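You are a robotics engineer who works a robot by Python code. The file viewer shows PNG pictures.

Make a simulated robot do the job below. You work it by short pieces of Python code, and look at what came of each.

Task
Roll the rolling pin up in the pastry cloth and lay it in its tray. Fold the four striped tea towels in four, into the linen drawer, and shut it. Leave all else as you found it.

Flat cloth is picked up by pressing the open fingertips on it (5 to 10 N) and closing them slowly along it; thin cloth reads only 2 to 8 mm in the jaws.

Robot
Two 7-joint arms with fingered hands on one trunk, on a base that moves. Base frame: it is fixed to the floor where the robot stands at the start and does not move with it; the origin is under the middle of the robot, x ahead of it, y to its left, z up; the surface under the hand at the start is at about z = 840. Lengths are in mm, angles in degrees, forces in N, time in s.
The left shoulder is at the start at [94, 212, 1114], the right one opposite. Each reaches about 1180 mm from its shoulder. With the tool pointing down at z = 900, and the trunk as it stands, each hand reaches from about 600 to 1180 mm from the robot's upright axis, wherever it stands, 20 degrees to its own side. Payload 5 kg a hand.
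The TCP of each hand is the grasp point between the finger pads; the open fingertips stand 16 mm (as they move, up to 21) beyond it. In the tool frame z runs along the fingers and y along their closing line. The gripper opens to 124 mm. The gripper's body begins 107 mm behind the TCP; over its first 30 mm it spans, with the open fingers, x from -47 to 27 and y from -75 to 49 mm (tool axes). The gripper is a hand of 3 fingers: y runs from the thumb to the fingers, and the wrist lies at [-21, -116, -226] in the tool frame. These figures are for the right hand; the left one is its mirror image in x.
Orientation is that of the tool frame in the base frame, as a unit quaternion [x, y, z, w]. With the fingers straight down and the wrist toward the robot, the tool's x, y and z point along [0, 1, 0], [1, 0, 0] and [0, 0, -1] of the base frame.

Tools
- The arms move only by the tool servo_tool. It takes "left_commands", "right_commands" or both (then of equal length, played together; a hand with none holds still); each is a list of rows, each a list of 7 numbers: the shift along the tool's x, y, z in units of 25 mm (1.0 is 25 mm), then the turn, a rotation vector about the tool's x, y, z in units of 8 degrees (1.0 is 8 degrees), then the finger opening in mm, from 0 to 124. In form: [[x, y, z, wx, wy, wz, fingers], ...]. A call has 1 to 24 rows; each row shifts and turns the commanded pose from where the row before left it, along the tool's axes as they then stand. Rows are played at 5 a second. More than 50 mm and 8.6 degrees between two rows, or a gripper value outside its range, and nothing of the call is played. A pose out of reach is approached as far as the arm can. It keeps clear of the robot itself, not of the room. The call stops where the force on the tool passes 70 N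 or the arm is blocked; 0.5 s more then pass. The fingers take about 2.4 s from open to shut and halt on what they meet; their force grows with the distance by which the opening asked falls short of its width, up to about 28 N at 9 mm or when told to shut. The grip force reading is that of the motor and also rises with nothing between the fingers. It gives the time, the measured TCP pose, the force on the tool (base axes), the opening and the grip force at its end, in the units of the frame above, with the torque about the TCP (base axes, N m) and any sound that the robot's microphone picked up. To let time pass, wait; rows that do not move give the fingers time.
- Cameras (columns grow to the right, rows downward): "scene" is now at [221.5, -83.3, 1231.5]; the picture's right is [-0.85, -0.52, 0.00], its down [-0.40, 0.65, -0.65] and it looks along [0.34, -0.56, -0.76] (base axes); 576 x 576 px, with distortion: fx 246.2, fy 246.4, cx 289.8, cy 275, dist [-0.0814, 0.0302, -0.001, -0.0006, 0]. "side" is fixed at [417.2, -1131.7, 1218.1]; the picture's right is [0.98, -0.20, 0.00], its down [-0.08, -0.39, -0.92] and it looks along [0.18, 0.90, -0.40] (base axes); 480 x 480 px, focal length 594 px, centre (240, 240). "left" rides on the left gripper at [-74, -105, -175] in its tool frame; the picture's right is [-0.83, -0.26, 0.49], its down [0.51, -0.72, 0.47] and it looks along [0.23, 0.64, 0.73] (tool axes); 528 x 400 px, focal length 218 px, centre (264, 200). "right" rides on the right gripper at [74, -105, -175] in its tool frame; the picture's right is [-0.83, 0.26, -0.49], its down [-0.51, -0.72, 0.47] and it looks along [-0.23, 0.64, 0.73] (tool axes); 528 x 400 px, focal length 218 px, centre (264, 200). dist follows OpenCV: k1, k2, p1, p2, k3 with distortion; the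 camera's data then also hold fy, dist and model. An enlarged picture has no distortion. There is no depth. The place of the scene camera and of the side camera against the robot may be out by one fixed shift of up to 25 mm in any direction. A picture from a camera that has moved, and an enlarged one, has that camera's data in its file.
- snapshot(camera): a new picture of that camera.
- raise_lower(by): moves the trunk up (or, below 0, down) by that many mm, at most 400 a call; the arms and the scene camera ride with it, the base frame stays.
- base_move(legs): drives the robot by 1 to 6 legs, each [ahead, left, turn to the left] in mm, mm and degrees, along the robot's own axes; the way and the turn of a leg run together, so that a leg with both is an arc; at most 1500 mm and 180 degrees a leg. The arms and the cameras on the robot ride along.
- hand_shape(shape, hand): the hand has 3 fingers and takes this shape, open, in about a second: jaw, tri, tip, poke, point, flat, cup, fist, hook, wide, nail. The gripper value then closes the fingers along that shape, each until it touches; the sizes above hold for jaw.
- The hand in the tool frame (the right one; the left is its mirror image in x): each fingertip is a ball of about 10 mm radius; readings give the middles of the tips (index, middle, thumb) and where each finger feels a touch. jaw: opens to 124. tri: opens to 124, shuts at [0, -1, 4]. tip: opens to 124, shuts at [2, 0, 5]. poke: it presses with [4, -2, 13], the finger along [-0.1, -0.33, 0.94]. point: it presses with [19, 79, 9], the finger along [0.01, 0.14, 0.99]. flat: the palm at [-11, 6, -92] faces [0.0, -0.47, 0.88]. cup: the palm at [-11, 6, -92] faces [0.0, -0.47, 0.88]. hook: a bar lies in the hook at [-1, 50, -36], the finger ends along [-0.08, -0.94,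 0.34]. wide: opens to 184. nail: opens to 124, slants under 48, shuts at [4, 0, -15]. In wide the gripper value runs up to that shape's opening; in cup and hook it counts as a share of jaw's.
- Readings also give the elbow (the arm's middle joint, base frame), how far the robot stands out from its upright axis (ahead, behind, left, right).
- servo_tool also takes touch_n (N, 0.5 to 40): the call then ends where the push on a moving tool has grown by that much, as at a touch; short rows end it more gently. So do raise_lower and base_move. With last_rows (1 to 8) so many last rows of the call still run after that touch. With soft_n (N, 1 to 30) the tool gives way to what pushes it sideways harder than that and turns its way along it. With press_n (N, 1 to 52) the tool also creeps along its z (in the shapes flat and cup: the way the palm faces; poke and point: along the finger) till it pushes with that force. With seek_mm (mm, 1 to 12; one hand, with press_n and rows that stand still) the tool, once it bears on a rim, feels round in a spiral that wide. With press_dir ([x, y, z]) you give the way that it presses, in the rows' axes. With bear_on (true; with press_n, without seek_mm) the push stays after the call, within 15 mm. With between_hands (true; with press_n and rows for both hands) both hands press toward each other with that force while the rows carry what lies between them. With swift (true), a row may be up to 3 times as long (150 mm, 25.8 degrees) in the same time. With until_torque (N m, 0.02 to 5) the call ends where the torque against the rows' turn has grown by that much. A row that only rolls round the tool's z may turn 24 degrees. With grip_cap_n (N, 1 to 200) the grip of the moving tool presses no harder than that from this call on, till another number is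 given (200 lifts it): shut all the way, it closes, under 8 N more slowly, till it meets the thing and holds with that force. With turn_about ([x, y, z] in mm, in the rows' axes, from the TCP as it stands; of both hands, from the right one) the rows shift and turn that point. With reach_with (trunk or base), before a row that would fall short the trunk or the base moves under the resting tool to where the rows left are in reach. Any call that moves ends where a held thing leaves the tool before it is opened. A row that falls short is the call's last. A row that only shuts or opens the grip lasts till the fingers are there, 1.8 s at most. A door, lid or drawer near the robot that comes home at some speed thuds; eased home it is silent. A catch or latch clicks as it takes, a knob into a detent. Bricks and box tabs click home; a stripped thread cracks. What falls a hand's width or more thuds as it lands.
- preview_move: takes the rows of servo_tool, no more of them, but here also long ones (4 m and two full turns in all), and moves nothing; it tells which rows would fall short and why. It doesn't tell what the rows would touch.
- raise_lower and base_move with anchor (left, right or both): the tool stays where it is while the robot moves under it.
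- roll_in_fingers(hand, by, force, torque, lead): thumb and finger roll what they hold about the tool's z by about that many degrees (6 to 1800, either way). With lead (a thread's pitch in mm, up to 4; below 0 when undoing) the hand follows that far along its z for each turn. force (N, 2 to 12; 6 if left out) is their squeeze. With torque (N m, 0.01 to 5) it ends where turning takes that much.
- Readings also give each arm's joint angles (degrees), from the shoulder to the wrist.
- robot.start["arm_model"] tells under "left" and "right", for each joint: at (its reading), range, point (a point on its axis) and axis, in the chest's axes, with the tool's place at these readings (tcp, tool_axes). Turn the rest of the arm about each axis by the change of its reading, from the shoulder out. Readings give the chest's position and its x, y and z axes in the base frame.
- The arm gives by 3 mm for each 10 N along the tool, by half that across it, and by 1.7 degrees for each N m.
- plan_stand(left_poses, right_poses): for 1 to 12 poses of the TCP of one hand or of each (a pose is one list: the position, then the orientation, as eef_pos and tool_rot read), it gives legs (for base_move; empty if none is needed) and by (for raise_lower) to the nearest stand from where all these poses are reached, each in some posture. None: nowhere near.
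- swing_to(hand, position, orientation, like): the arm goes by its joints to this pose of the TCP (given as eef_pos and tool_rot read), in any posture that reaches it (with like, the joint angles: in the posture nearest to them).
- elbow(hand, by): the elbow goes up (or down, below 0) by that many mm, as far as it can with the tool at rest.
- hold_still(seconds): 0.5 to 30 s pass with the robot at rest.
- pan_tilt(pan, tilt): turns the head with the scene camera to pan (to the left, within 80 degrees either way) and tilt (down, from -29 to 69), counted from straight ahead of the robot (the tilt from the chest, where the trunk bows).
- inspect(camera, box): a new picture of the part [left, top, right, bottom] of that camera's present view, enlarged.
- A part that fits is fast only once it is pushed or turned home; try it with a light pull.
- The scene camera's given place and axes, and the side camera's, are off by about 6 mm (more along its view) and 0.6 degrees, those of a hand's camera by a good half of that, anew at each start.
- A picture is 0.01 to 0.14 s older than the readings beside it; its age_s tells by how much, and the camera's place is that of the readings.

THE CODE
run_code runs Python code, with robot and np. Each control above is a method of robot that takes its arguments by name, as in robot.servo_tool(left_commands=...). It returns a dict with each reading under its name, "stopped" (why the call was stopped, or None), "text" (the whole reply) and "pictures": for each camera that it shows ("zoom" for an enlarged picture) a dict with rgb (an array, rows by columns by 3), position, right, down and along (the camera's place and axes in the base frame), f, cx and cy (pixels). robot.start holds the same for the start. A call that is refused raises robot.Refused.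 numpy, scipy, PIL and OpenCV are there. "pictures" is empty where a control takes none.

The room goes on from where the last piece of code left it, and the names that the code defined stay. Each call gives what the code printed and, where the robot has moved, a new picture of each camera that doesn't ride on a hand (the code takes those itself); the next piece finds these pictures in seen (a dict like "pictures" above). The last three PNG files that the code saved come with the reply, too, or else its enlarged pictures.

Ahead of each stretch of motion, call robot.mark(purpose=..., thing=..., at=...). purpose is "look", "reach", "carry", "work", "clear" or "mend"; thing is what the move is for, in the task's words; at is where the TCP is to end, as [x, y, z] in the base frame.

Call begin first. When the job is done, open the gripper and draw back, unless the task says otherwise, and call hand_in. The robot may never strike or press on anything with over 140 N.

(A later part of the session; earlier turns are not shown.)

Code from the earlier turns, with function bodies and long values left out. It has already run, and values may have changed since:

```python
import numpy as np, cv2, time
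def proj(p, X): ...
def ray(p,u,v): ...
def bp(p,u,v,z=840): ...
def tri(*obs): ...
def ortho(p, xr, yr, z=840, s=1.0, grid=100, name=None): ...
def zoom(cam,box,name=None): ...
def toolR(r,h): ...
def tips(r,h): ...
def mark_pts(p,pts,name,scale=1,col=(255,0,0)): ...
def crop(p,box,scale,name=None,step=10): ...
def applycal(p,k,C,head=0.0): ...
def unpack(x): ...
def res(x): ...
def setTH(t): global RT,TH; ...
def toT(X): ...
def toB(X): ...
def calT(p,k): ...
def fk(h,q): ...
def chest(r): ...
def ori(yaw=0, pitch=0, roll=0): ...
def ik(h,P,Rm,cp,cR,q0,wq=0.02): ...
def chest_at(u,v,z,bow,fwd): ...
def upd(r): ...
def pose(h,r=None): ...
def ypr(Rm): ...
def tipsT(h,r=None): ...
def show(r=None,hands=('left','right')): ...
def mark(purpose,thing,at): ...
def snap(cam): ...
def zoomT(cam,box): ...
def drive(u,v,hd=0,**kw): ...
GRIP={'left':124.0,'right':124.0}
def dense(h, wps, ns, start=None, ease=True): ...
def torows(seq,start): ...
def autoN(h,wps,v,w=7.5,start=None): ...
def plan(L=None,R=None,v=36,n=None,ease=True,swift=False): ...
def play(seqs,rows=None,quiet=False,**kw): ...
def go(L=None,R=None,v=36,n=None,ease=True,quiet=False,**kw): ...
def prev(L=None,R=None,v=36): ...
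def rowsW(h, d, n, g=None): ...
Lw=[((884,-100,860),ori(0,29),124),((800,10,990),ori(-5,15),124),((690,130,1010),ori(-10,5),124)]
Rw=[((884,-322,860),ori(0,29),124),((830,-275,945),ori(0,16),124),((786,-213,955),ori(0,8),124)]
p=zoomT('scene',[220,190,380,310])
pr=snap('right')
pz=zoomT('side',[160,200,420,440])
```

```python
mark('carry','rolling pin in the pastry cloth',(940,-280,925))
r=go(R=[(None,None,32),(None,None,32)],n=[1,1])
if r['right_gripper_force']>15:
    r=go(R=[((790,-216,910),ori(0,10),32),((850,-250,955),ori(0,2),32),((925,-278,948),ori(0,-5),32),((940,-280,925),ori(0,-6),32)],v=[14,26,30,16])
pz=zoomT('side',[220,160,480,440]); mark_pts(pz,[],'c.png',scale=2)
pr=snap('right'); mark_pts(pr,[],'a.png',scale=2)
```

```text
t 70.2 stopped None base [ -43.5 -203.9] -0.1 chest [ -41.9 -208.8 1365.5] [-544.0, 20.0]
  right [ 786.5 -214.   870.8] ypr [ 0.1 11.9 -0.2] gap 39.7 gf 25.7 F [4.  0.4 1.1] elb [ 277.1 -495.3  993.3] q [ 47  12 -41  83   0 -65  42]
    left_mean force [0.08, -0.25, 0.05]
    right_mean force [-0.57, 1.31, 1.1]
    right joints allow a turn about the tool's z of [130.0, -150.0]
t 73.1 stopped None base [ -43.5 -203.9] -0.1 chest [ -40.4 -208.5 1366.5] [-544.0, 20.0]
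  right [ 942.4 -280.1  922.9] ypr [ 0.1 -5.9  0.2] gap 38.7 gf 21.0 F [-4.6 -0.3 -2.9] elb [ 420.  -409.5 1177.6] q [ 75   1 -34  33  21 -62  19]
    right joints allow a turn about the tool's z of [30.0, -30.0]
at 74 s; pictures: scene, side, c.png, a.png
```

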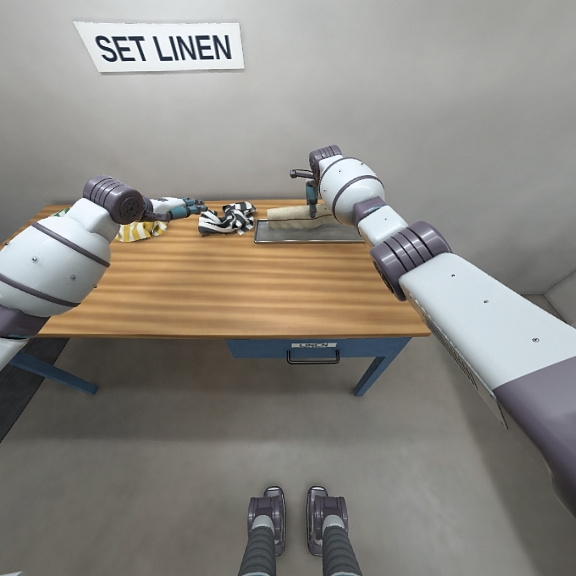

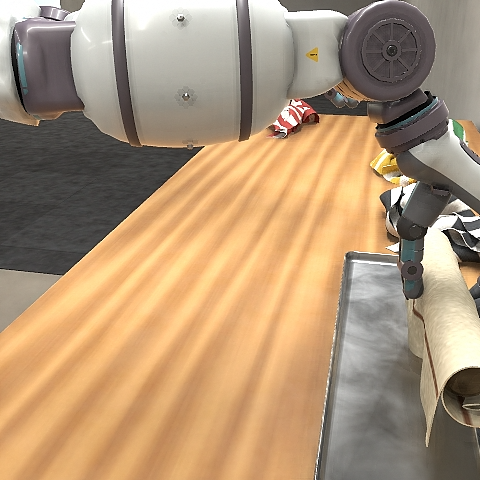

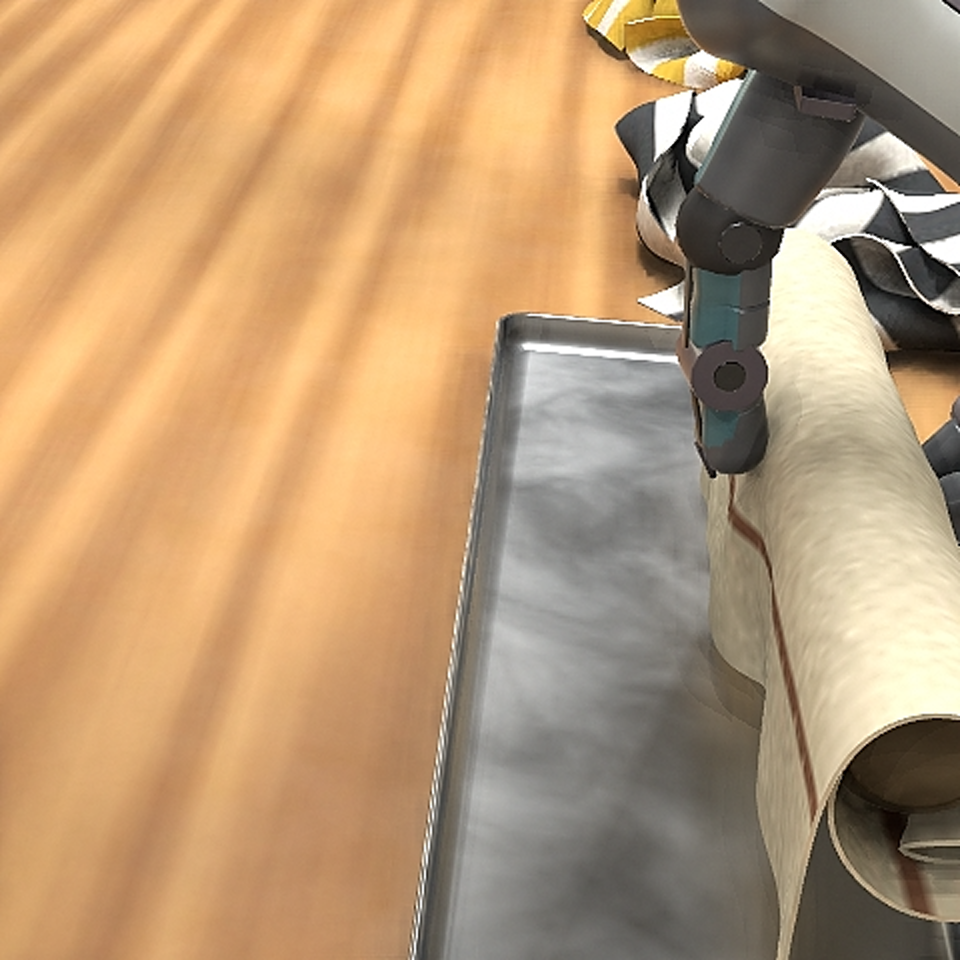

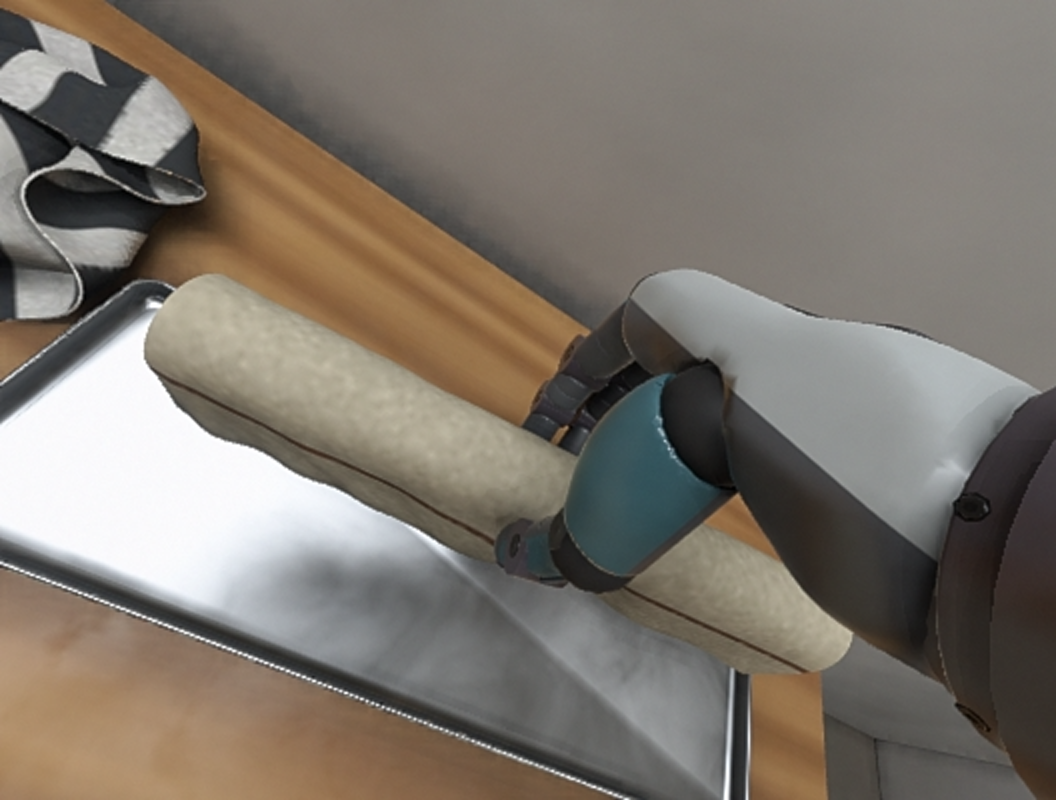

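```python
mark('carry','rolling pin in the pastry cloth',(898,-280,869))
r=go(R=[((938,-280,905),ori(0,-6),32),((912,-280,884),ori(0,-6),32),((899,-280,873),ori(0,-6),32)],v=10,quiet=True)
r=go(R=[((898,-280,867),ori(0,-6),32),(None,None,32)],n=[2,1],touch_n=4)
pz=zoomT('side',[240,220,480,480]); mark_pts(pz,[],'c.png',scale=2)
```

```text
t 76.6 stopped stopped in row 1 (right hand): the force on the tool changed by as much as was asked; the commanded pose now lies on the row's line, as far along as the tool got base [ -43.5 -203.9] -0.1 chest [ -41.  -209.3 1365.2] [-543.0, 20.0]
  right [ 898.7 -278.2  874. ] ypr [-0.3 -6.  -0.1] gap 38.7 gf 21.7 F [13.2 -0.5 -1.5] elb [ 388.4 -445.4 1109.3] q [ 67   5 -36  47  20 -65  24]
    right joints allow a turn about the tool's z of [50.0, -50.0]
    stopped in row 1 (right hand) the force on the tool changed by as much as was asked; the commanded pose now lies on the row's line, as far along as the tool got
at 77 s; pictures: scene, side, c.png
```

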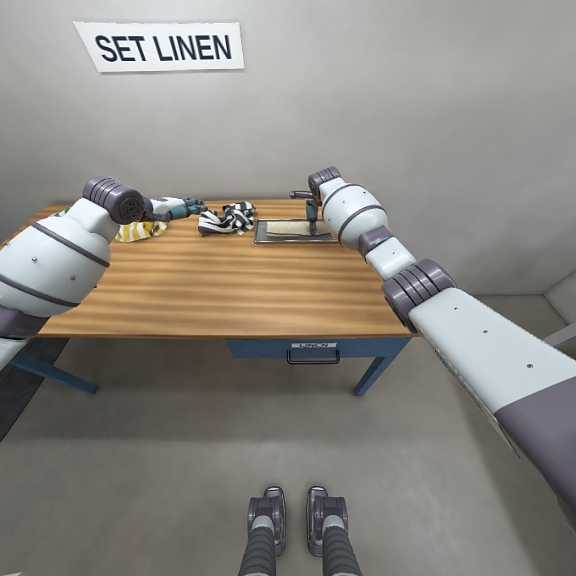

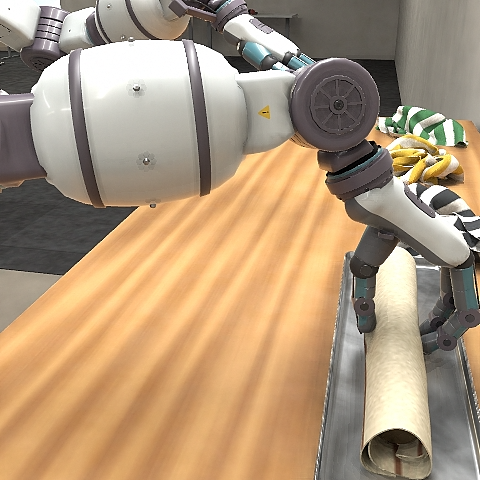

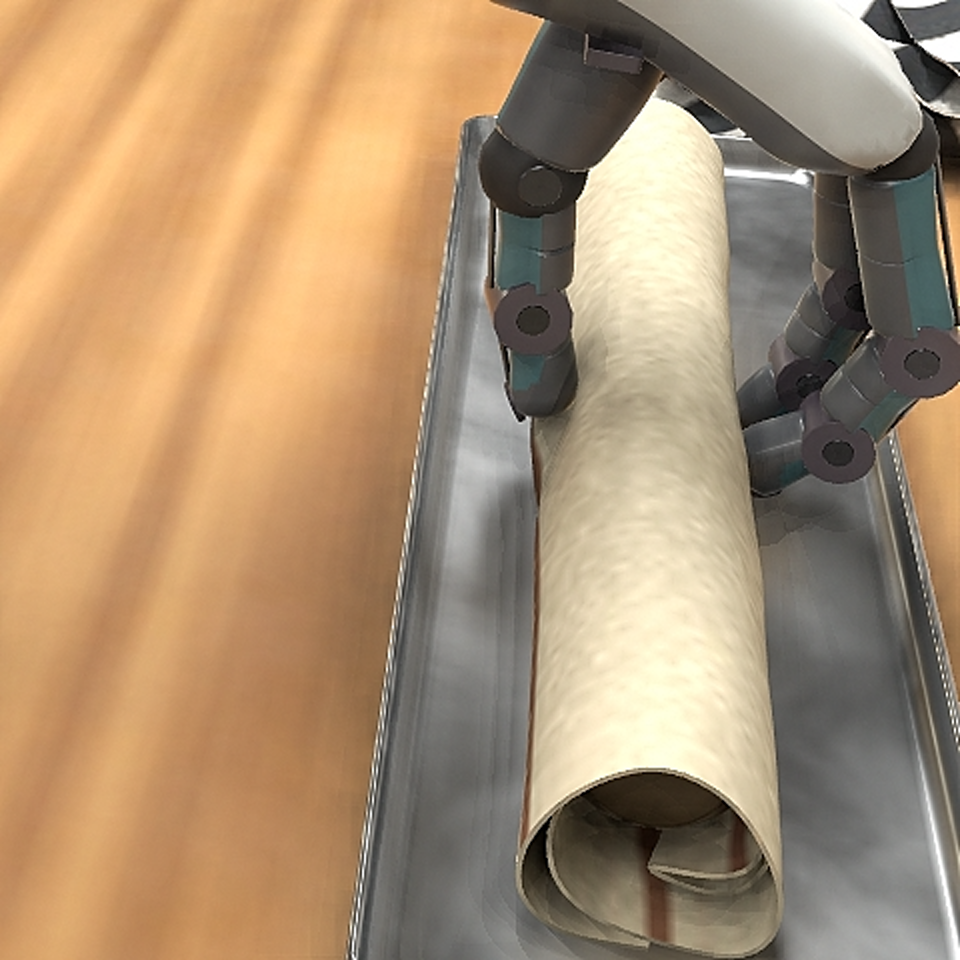

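```python
mark('clear','rolling pin in the pastry cloth',(880,-270,960))
r=go(R=[((898.5,-279,871.5),ori(0,-5),32),((898,-279,871.5),ori(0,-2),48),((897,-279,874),ori(0,0),64)],n=[1,2,2],quiet=True)
r=go(R=[((896,-279,915),ori(0,0),66),((820,-240,1000),ori(0,3),70)],v=[14,36])
pz=zoomT('side',[240,220,480,480]); mark_pts(pz,[],'c.png',scale=2)
pr=snap('right'); mark_pts(pr,[],'a.png',scale=2)
```

```text
t 81.0 stopped None base [ -43.5 -203.9] -0.1 chest [ -41.  -209.4 1365.2] [-543.0, 20.0]
  right [ 820.9 -240.8  999.8] ypr [-0.1  2.9  0. ] gap 69.2 gf 0.1 F [-0.4  0.2 -0.8] elb [ 349.5 -494.2 1068.6] q [ 60  12 -37  81  14 -81  34]
    right joints allow a turn about the tool's z of [110.0, -120.0]
at 81 s; pictures: scene, side, c.png, a.png
```

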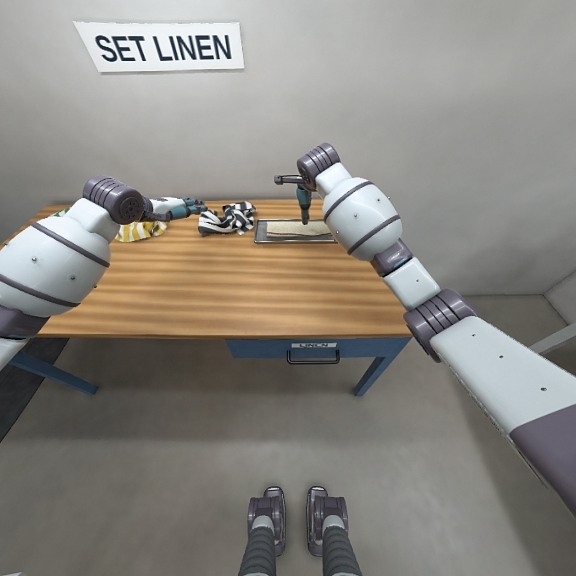

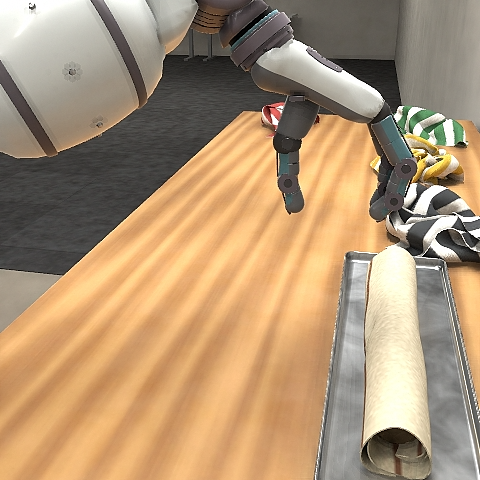

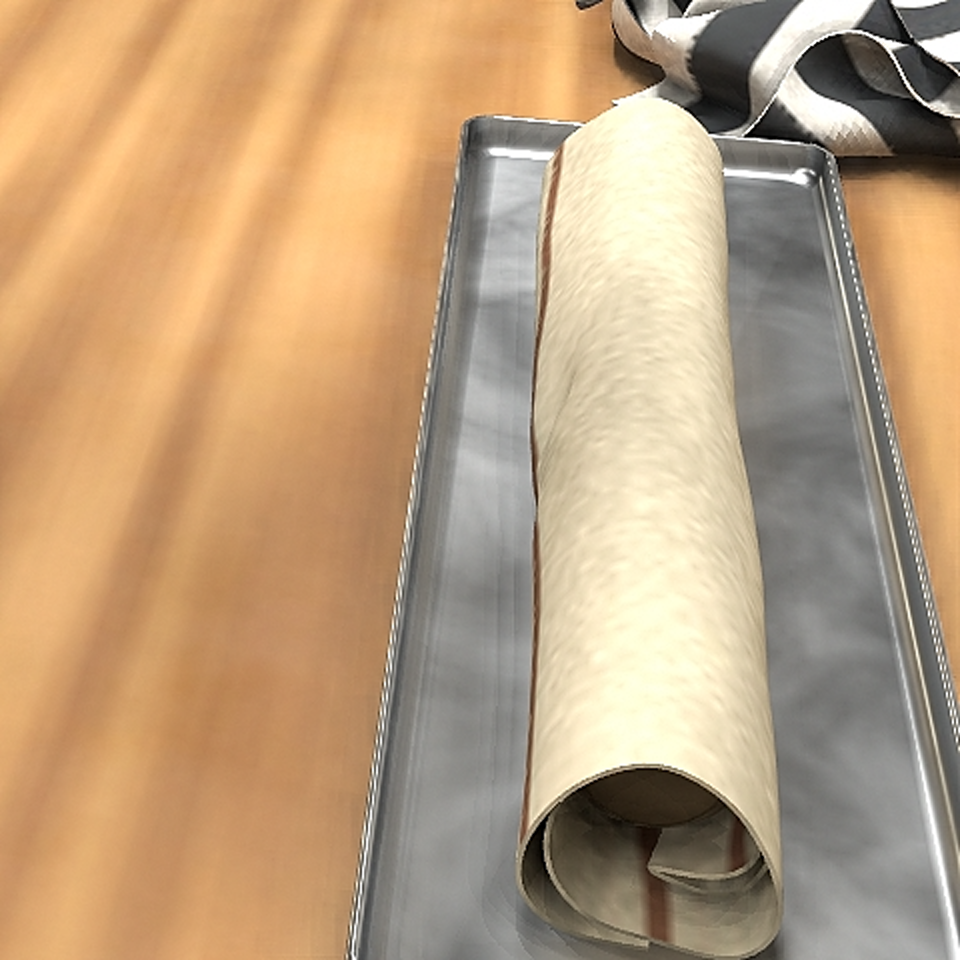

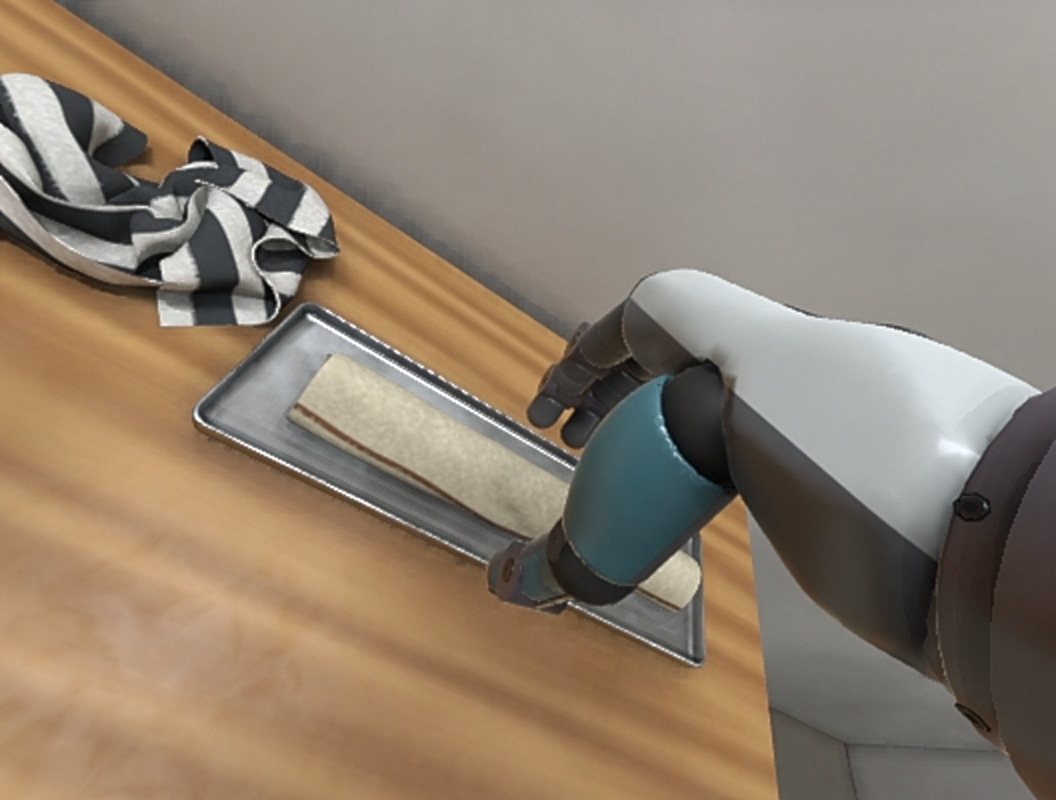

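```python
def zoomAt(cam,X,half,name=None,scale=1.6):
    # enlarged picture around T-frame point X, half = half width in mm
    p=snap(cam); uv=proj(p,X); d=(np.array(X)-p['position'])@p['along']; hp=half*p['f']/d
    H,W=p['rgb'].shape[:2]; a=W/H
    box=[max(0,uv[0]-hp*a),max(0,uv[1]-hp),min(W,uv[0]+hp*a),min(H,uv[1]+hp)]
    z=zoomT(cam,box)
    if name: mark_pts(z,[],name,scale=scale)
    return z
Zs=zoomAt('scene',(980,80,860),150,'a.png',scale=1.6)
Zl=zoomAt('left',(980,80,860),140,'b.png',scale=2)
Zr=zoomAt('right',(980,80,860),150,'c.png',scale=2)
```

```text
at 81 s; pictures: a.png, b.png, c.png
```

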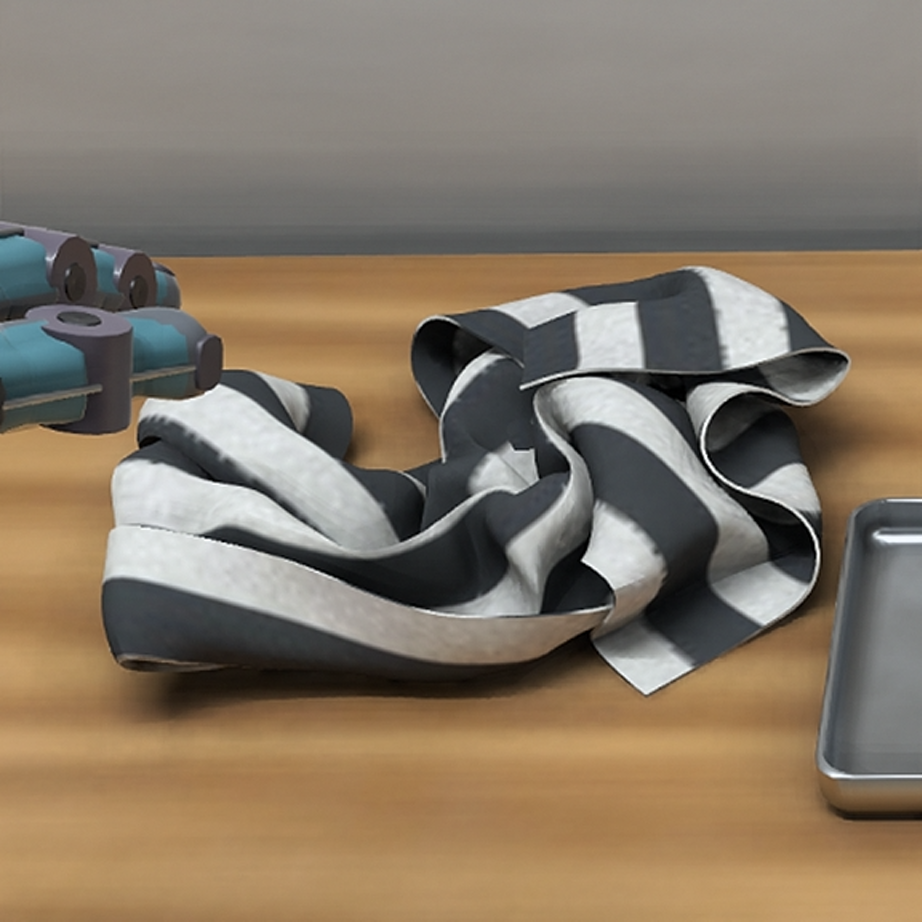

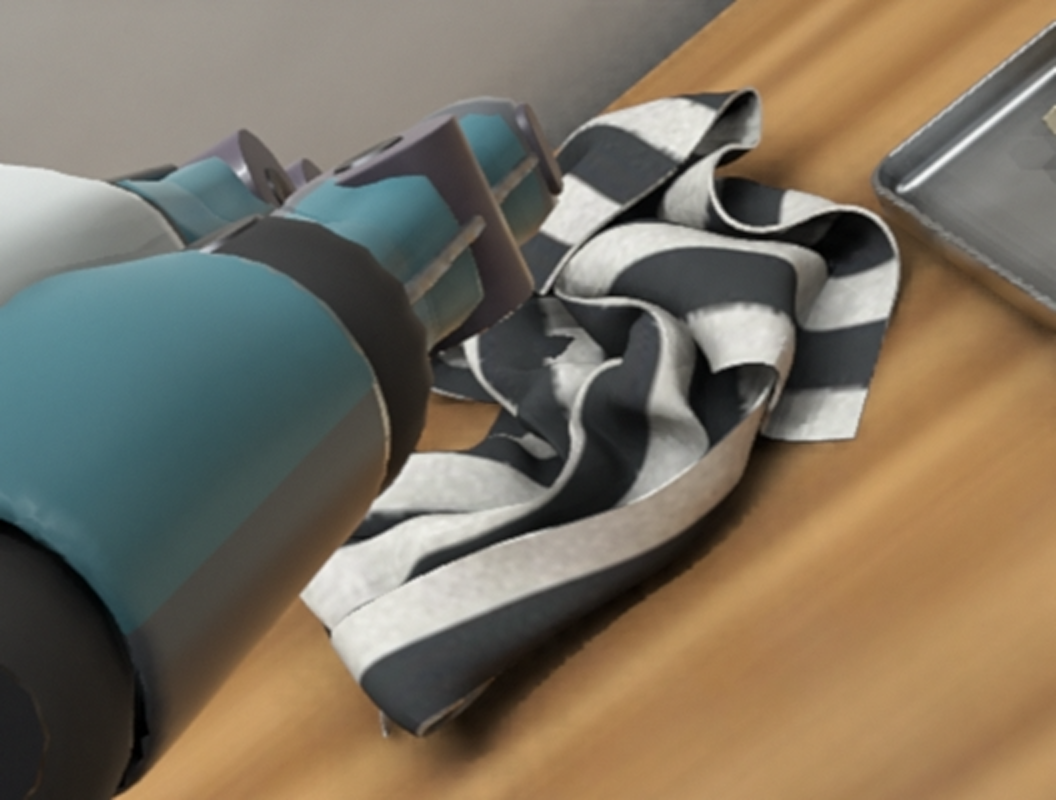

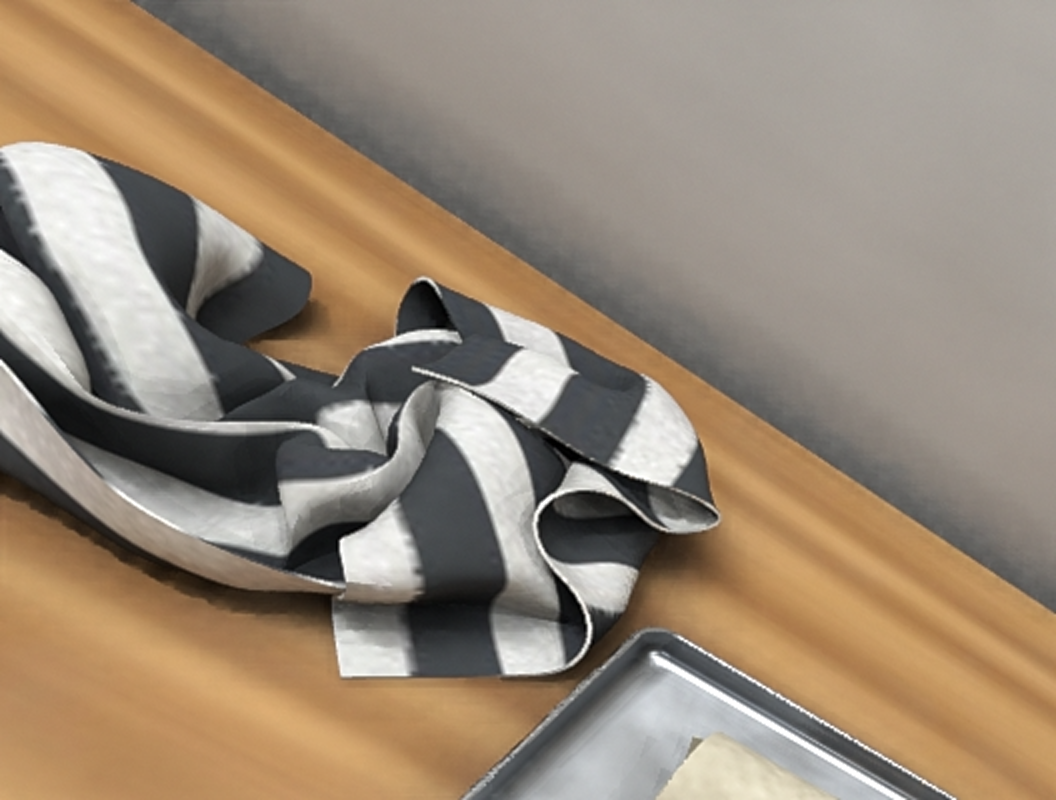

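```python
def T3(*obs):
    X,e=tri(*[(p,u/s,v/s) for p,s,u,v in obs]); return X,np.round(e,1)
print('A',T3((Zs,1.6,646,694),(Zl,2,855,438),(Zr,2,342,677)))
print('B',T3((Zs,1.6,521,388),(Zl,2,541,293),(Zr,2,413,370)))
print('B stripe1 end',T3((Zs,1.6,578,370),(Zl,2,572,247),(Zr,2,478,385)))
print('B stripe2 end',T3((Zs,1.6,645,370),(Zl,2,617,205),(Zr,2,538,424)))
print('B stripe3 end',T3((Zs,1.6,723,371),(Zl,2,685,160),(Zr,2,607,466)))
print('loop',T3((Zs,1.6,848,360),(Zl,2,752,92),(Zr,2,718,518)))
print('B long edge',T3((Zs,1.6,526,330),(Zr,2,462,342)))
print('A stripe1',T3((Zs,1.6,697,665),(Zl,2,868,388),(Zr,2,414,677)))
print('A stripe2',T3((Zs,1.6,765,627),(Zl,2,889,318),(Zr,2,500,676)))
print('A long',T3((Zs,1.6,592,640),(Zl,2,765,435),(Zr,2,333,600)))
print('ridge',T3((Zs,1.6,540,392),(Zl,2,556,290),(Zr,2,435,385)))
Zd=zoomAt('side',(960,30,860),110,'a.png',scale=2)
Zy=zoomAt('scene',(980,430,860),170,'b.png',scale=1.6)
```

```text
A (array([888.5,   9.9, 841. ]), array([2.8, 1.9, 1.7]))
B (array([984.4,  55.3, 890.7]), array([2.9, 1.5, 1.5]))
B stripe1 end (array([992.6,  37.5, 892.3]), array([2.8, 1.8, 1.7]))
B stripe2 end (array([995.1,  16.2, 890.6]), array([2.7, 1.3, 1.6]))
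B stripe3 end (array([995.4, -10.3, 889. ]), array([3.4, 2.1, 2.3]))
loop (array([1016.5,  -47.5,  878.4]), array([2.2, 0.9, 1.6]))
B long edge (array([1020.5,   61.9,  885.7]), array([2.5, 2.5]))
A stripe1 (array([902.1,  -4.6, 841.2]), array([2.5, 1.6, 1.5]))
A stripe2 (array([917.5, -25. , 844.6]), array([2. , 1.3, 1.4]))
A long (array([910.3,  29.6, 845.7]), array([2.8, 2.2, 1.8]))
ridge (array([988.5,  50.5, 885.7]), array([3. , 1.7, 1.5]))
at 81 s; pictures: a.png, b.png
```

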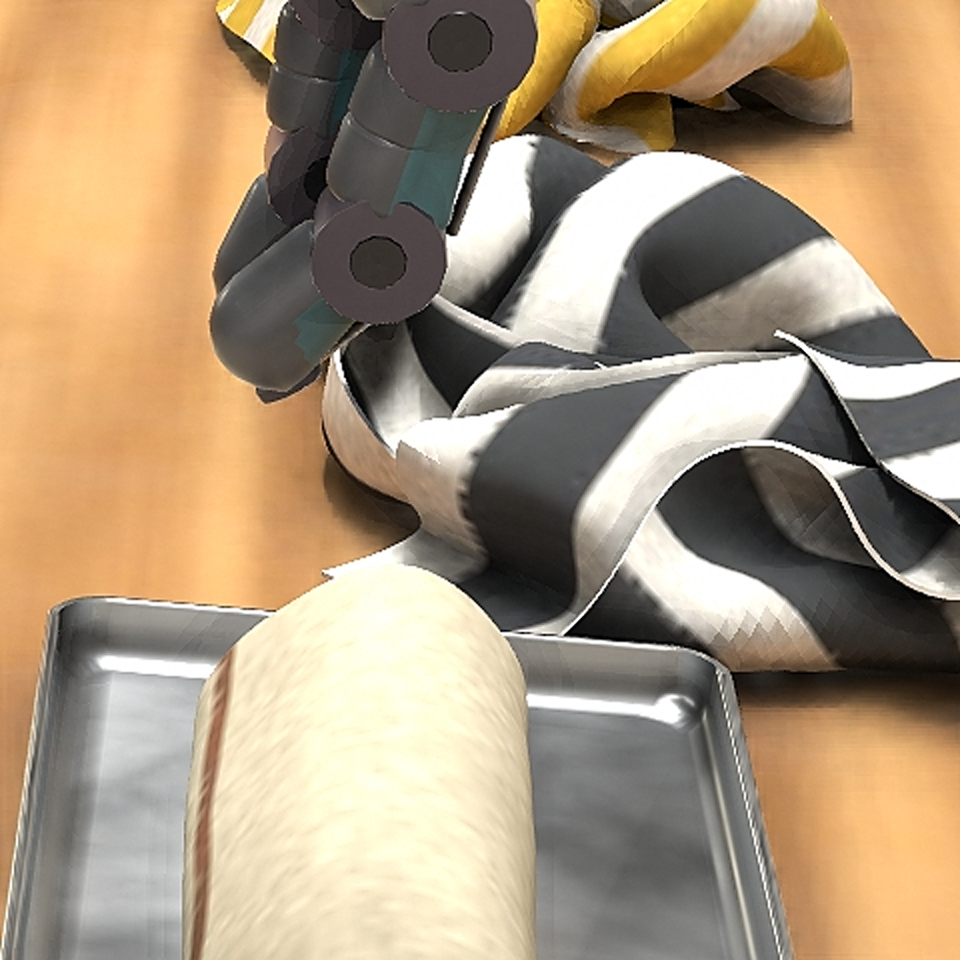

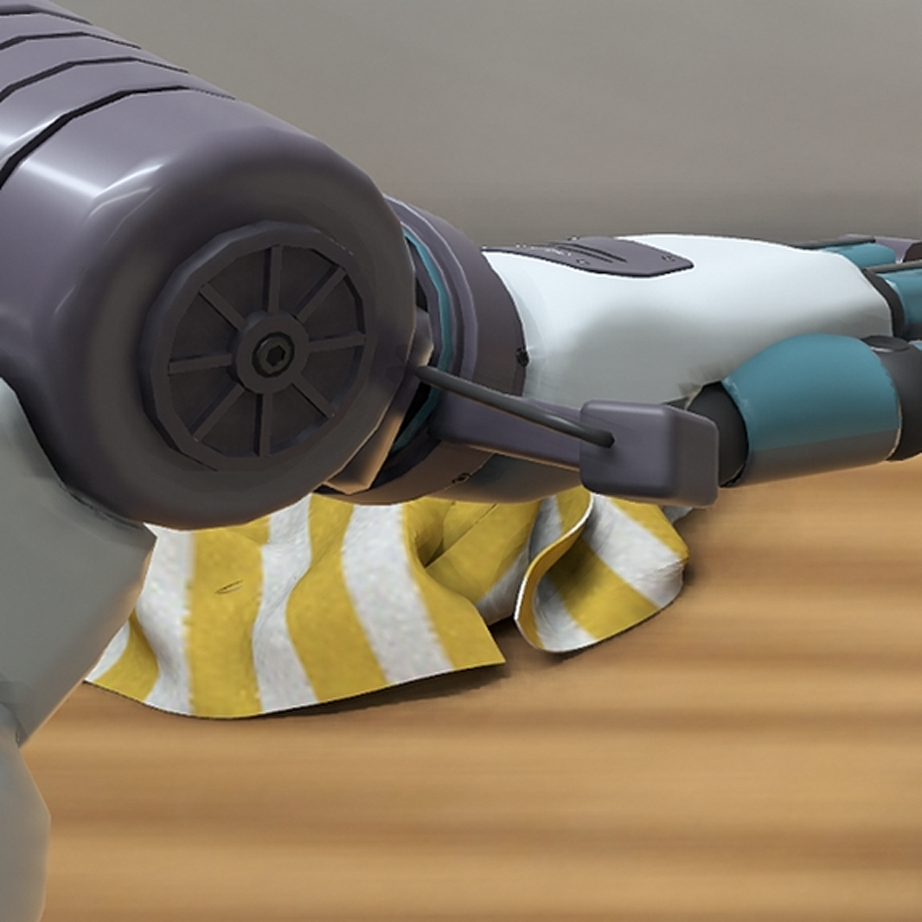

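```python
print('valley',T3((Zs,1.6,645,612),(Zr,2,410,600)),T3((Zs,1.6,708,580),(Zr,2,492,600)))
print('band',T3((Zs,1.6,612,603),(Zr,2,346,590)), 'ridge top',T3((Zs,1.6,597,503),(Zr,2,398,498)))
mark('reach','black tea towel',(916,-4,880))
r=upd(robot.hand_shape(shape='jaw',hand='left')); GRIP['left']=124.0
yw=-33; dv=np.array([np.cos(np.radians(yw)),np.sin(np.radians(yw)),0]); A=np.array([888.5,9.9,841])
Pc=A+dv*36+np.array([3,3,0]); print(Pc)
Lw=[((860,30,985),ori(-25,0),50),((Pc[0]-6,Pc[1]+2,905),ori(yw,0),34)]
Rw=[((720,-270,1030),ori(8,8),70),((660,-330,1040),ori(15,12),70)]
prev(Lw+[((Pc[0],Pc[1],856),ori(yw,0),34)],Rw+Rw[-1:])
r=go(Lw,Rw,v=[38,22])
tp=tipsT('left'); tg=[np.r_[t[:2]+[6,-2],842] for t in tp]
z=zoomAt('left',(915,0,850),90); mark_pts(z,tg,'a.png',scale=2)
z=zoomAt('side',(915,0,870),90); mark_pts(z,tg,'b.png',scale=2)
z=zoomAt('right',(915,0,870),110); mark_pts(z,tg,'c.png',scale=2)
```

```text
valley (array([934.2,  19.3, 837.1]), array([0.5, 0.5])) (array([954. ,   1.6, 835.2]), array([0.3, 0.3]))
band (array([909.9,  22.3, 859.7]), array([1.4, 1.4])) ridge top (array([944.8,  30.2, 873.1]), array([0.8, 0.8]))
[921.7  -6.7 841. ]
every row is in reach
t 85.4 stopped None base [ -43.5 -203.9] -0.1 chest [ -41.3 -209.4 1365.5] [-543.0, 20.0]
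  left [918.   -4.2 902.7] ypr [-32.8  -0.1  -0.3] gap 33.2 gf 0.0 F [-0.4  0.7  0.3] elb [ 392.8  121.8 1148.7] q [ 71  17 -37  40  57 -58 -29]
  right [ 660.3 -330.5 1040.2] ypr [15.1 12.  -0.3] gap 69.2 gf 0.0 F [-0.9  1.   1. ] elb [ 225.9 -650.7 1016.5] q [ 43  31 -30 116  26 -79  26]
    left joints allow a turn about the tool's z of [20.0, -100.0]
    right joints allow a turn about the tool's z of [110.0, -220.0]
at 85 s; pictures: scene, side, a.png, b.png, c.png
```

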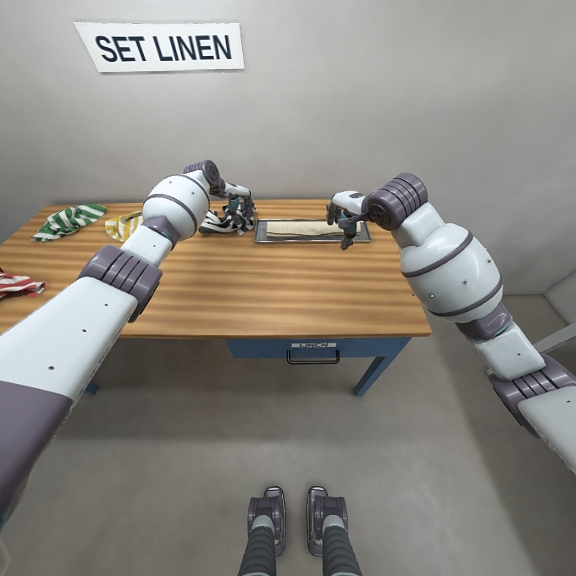

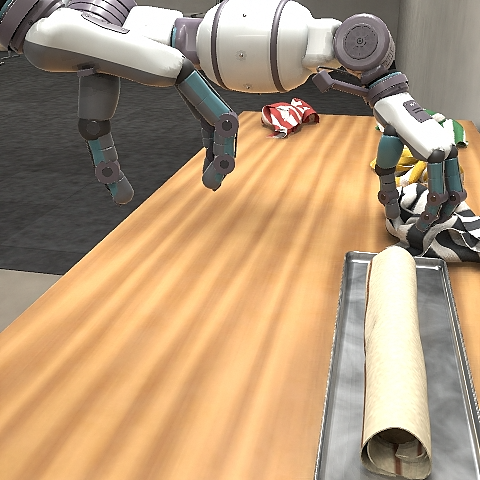

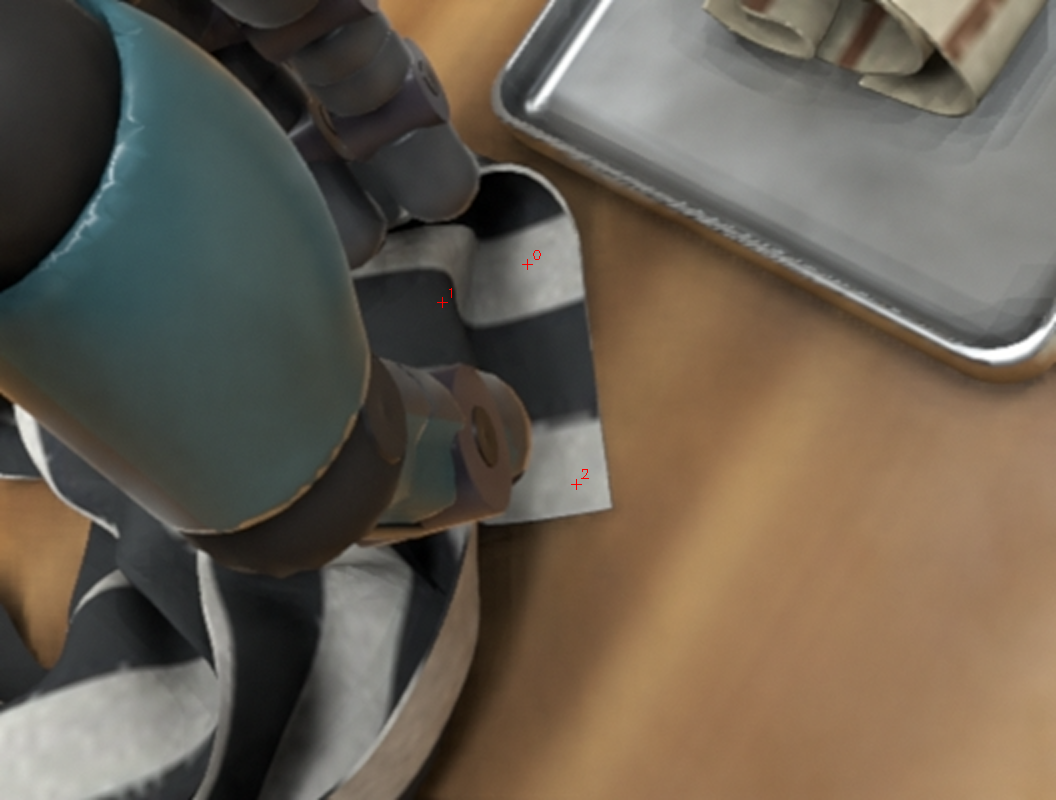

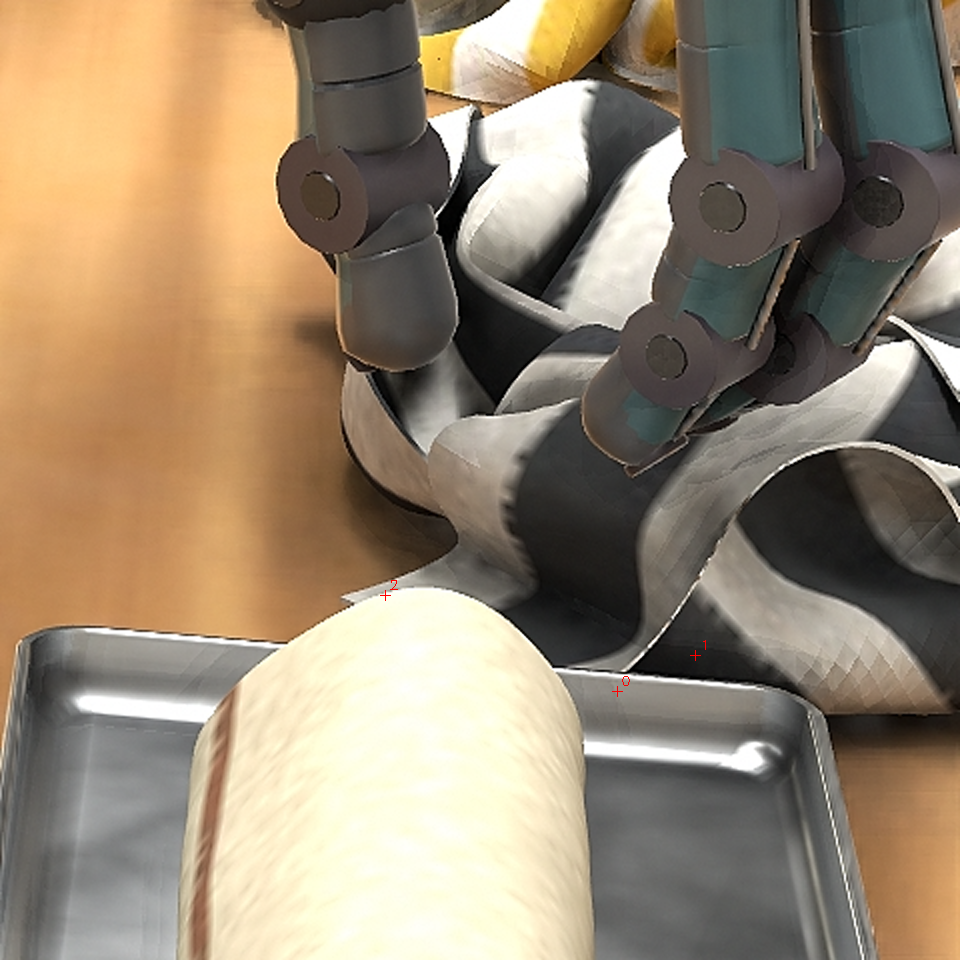

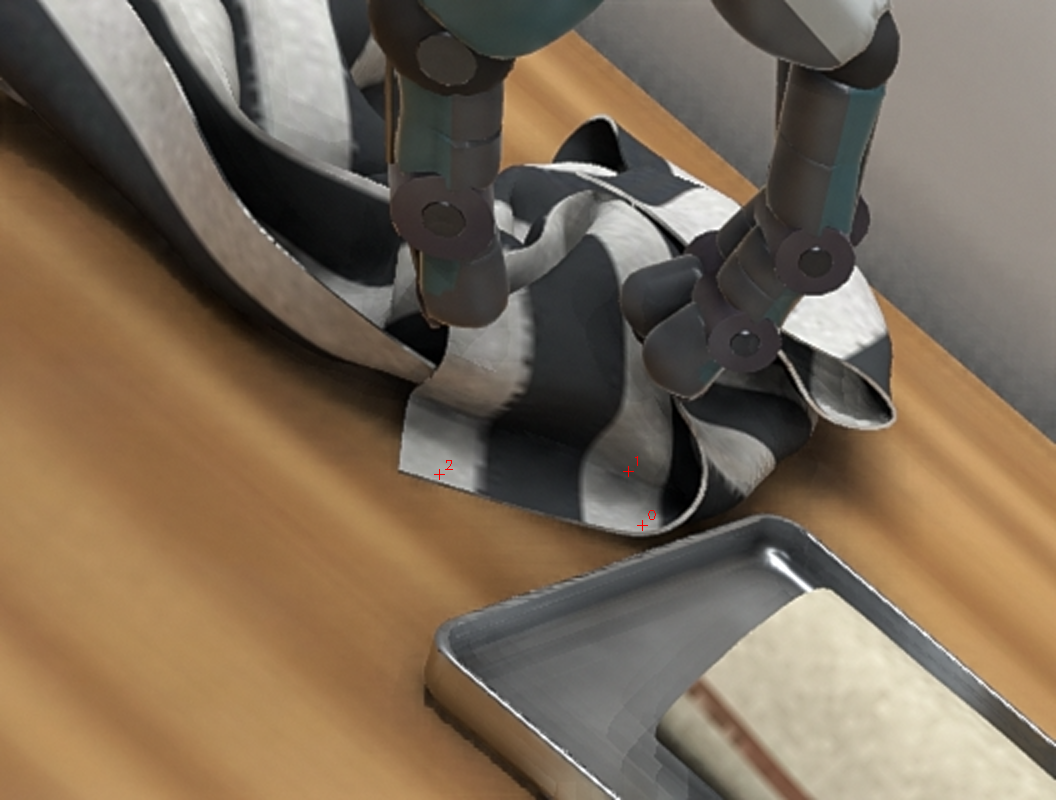

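```python
def pinch(hands,g0,shift=0.0,n=7,press=7,still=2,quiet=False):
    rows=[[0,0,0,0,0,0,g0]]*still+[[0,shift/25/n,0,0,0,0,float(g)] for g in np.linspace(g0,0,n+1)[1:]]+[[0,0,0,0,0,0,0]]
    r=upd(robot.servo_tool(**{h+'_commands':rows for h in hands},press_n=press))
    for h in hands: GRIP[h]=0
    if not quiet: show(hands=hands)
    return r
mark('reach','black tea towel',(Pc[0],Pc[1],856))
P1=Pc-dv*9
r=go([((P1[0],P1[1],870),ori(yw,0),34),((Pc[0]-1,Pc[1]+1,857),ori(yw,0),34)],n=[3,2])
r=pinch(['left'],34,shift=-4)
z=zoomAt('left',(915,0,850),90); mark_pts(z,[],'a.png',scale=2)
z=zoomAt('right',(915,0,870),110); mark_pts(z,[],'c.png',scale=2)
```

```text
t 87.5 stopped None base [ -43.5 -203.9] -0.1 chest [ -41.6 -209.3 1365.5] [-543.0, 20.0]
  left [917.9  -4.6 857.8] ypr [-33.3  -0.    0.4] gap 33.9 gf 0.0 F [-0.5 -0.3 -0.3] elb [ 394.8  103.2 1144.6] q [ 71  14 -36  34  57 -53 -34]
    left joints allow a turn about the tool's z of [10.0, -90.0]
t 91.2 stopped None base [ -43.4 -203.9] -0.1 chest [ -42.5 -209.9 1365.4] [-543.0, 20.0]
  left [917.4  -2.9 856. ] ypr [-33.1   0.3   0.4] gap 2.7 gf 28.3 F [1.5 1.  6.6] elb [ 391.6  103.5 1140.1] q [ 70  15 -36  34  57 -53 -34]
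    left joints allow a turn about the tool's z of [10.0, -90.0]
at 91 s; pictures: scene, side, a.png, c.png
```

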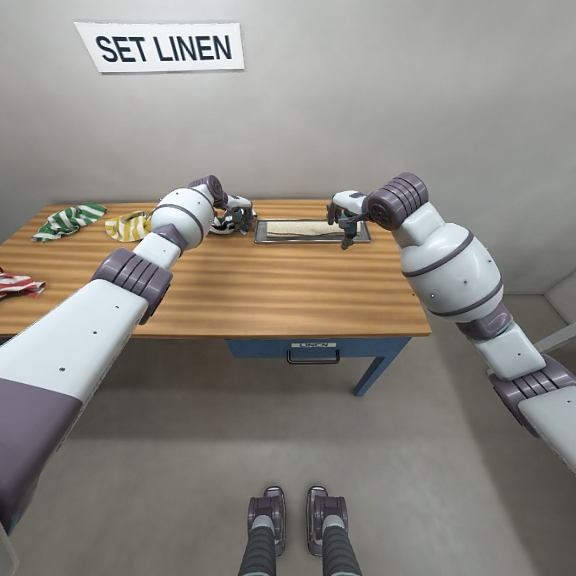

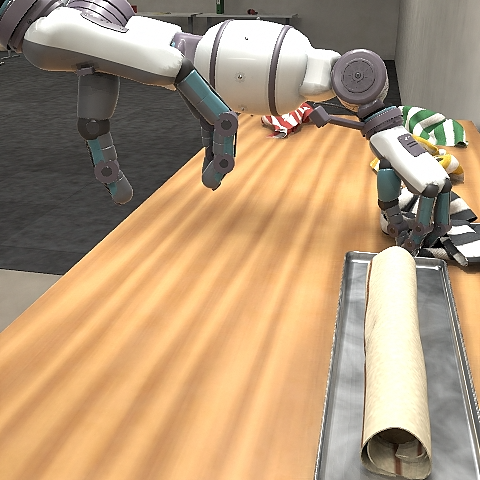

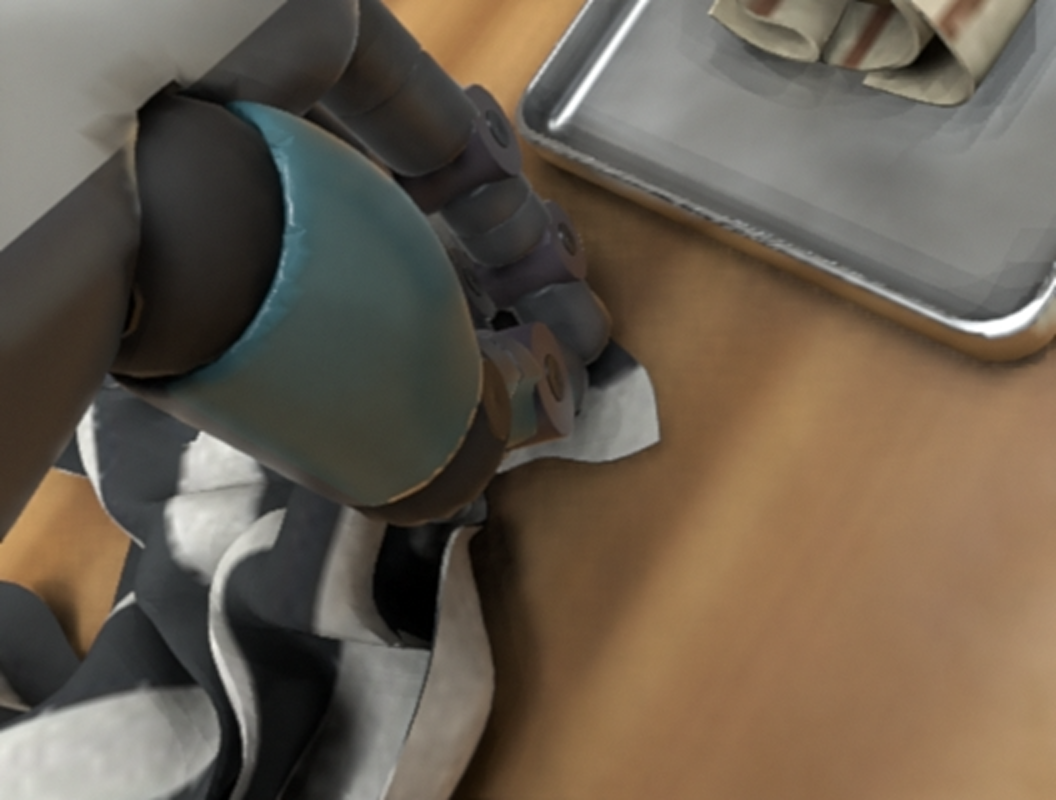

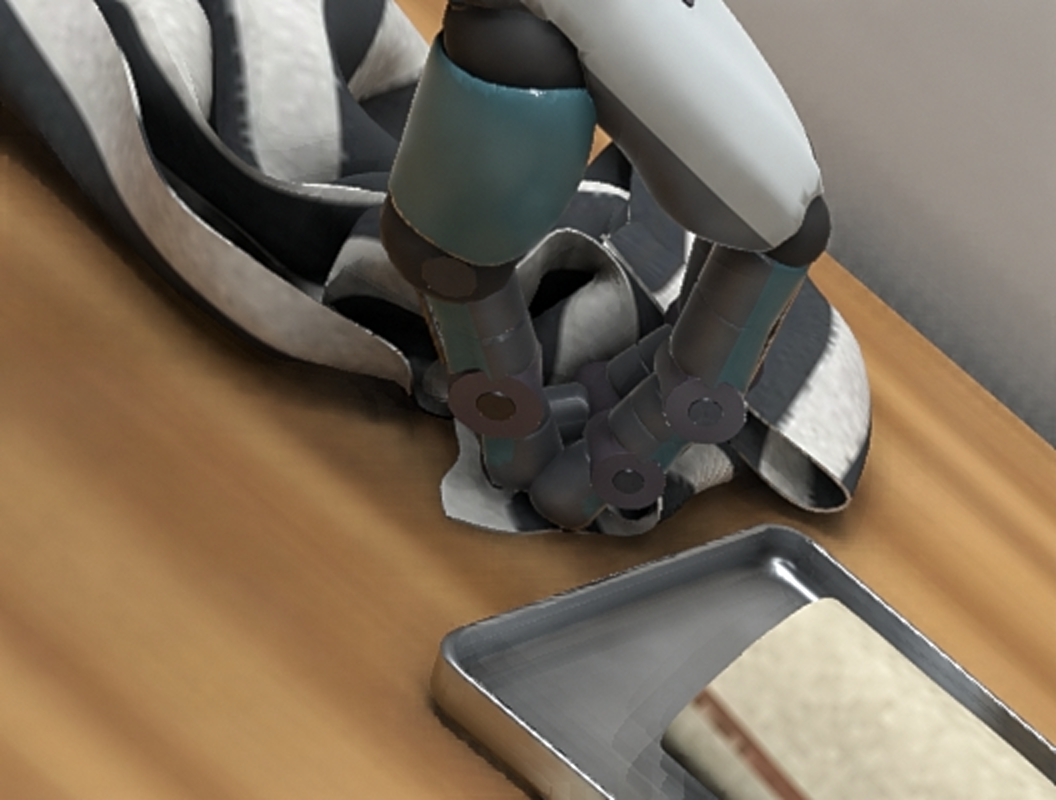

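```python
mark('carry','black tea towel',(895,10,960))
r=go([((914,0,890),ori(yw,0),0),((895,10,960),ori(yw,5),0)],v=[12,24])
z=zoomAt('left',(900,10,920),90); mark_pts(z,[],'a.png',scale=2)
z=zoomAt('right',(915,0,910),130); mark_pts(z,[],'c.png',scale=2)
```

```text
t 92.6 stopped stopped in row 5 (left hand): the held thing left the tool; the commanded pose is now the measured one base [ -43.4 -204. ] -0.1 chest [ -39.9 -208.9 1365.1] [-544.0, 20.0]
  left [912.5  -0.4 887.3] ypr [-33.1  -0.1   0. ] gap 0.7 gf 28.1 F [-0.1 -0.4 -0.5] elb [ 389.   123.3 1139.1] q [ 70  17 -36  41  56 -57 -30]
    left joints allow a turn about the tool's z of [20.0, -100.0]
    stopped in row 5 (left hand) the held thing left the tool; the commanded pose is now the measured one
at 93 s; pictures: scene, side, a.png, c.png
```

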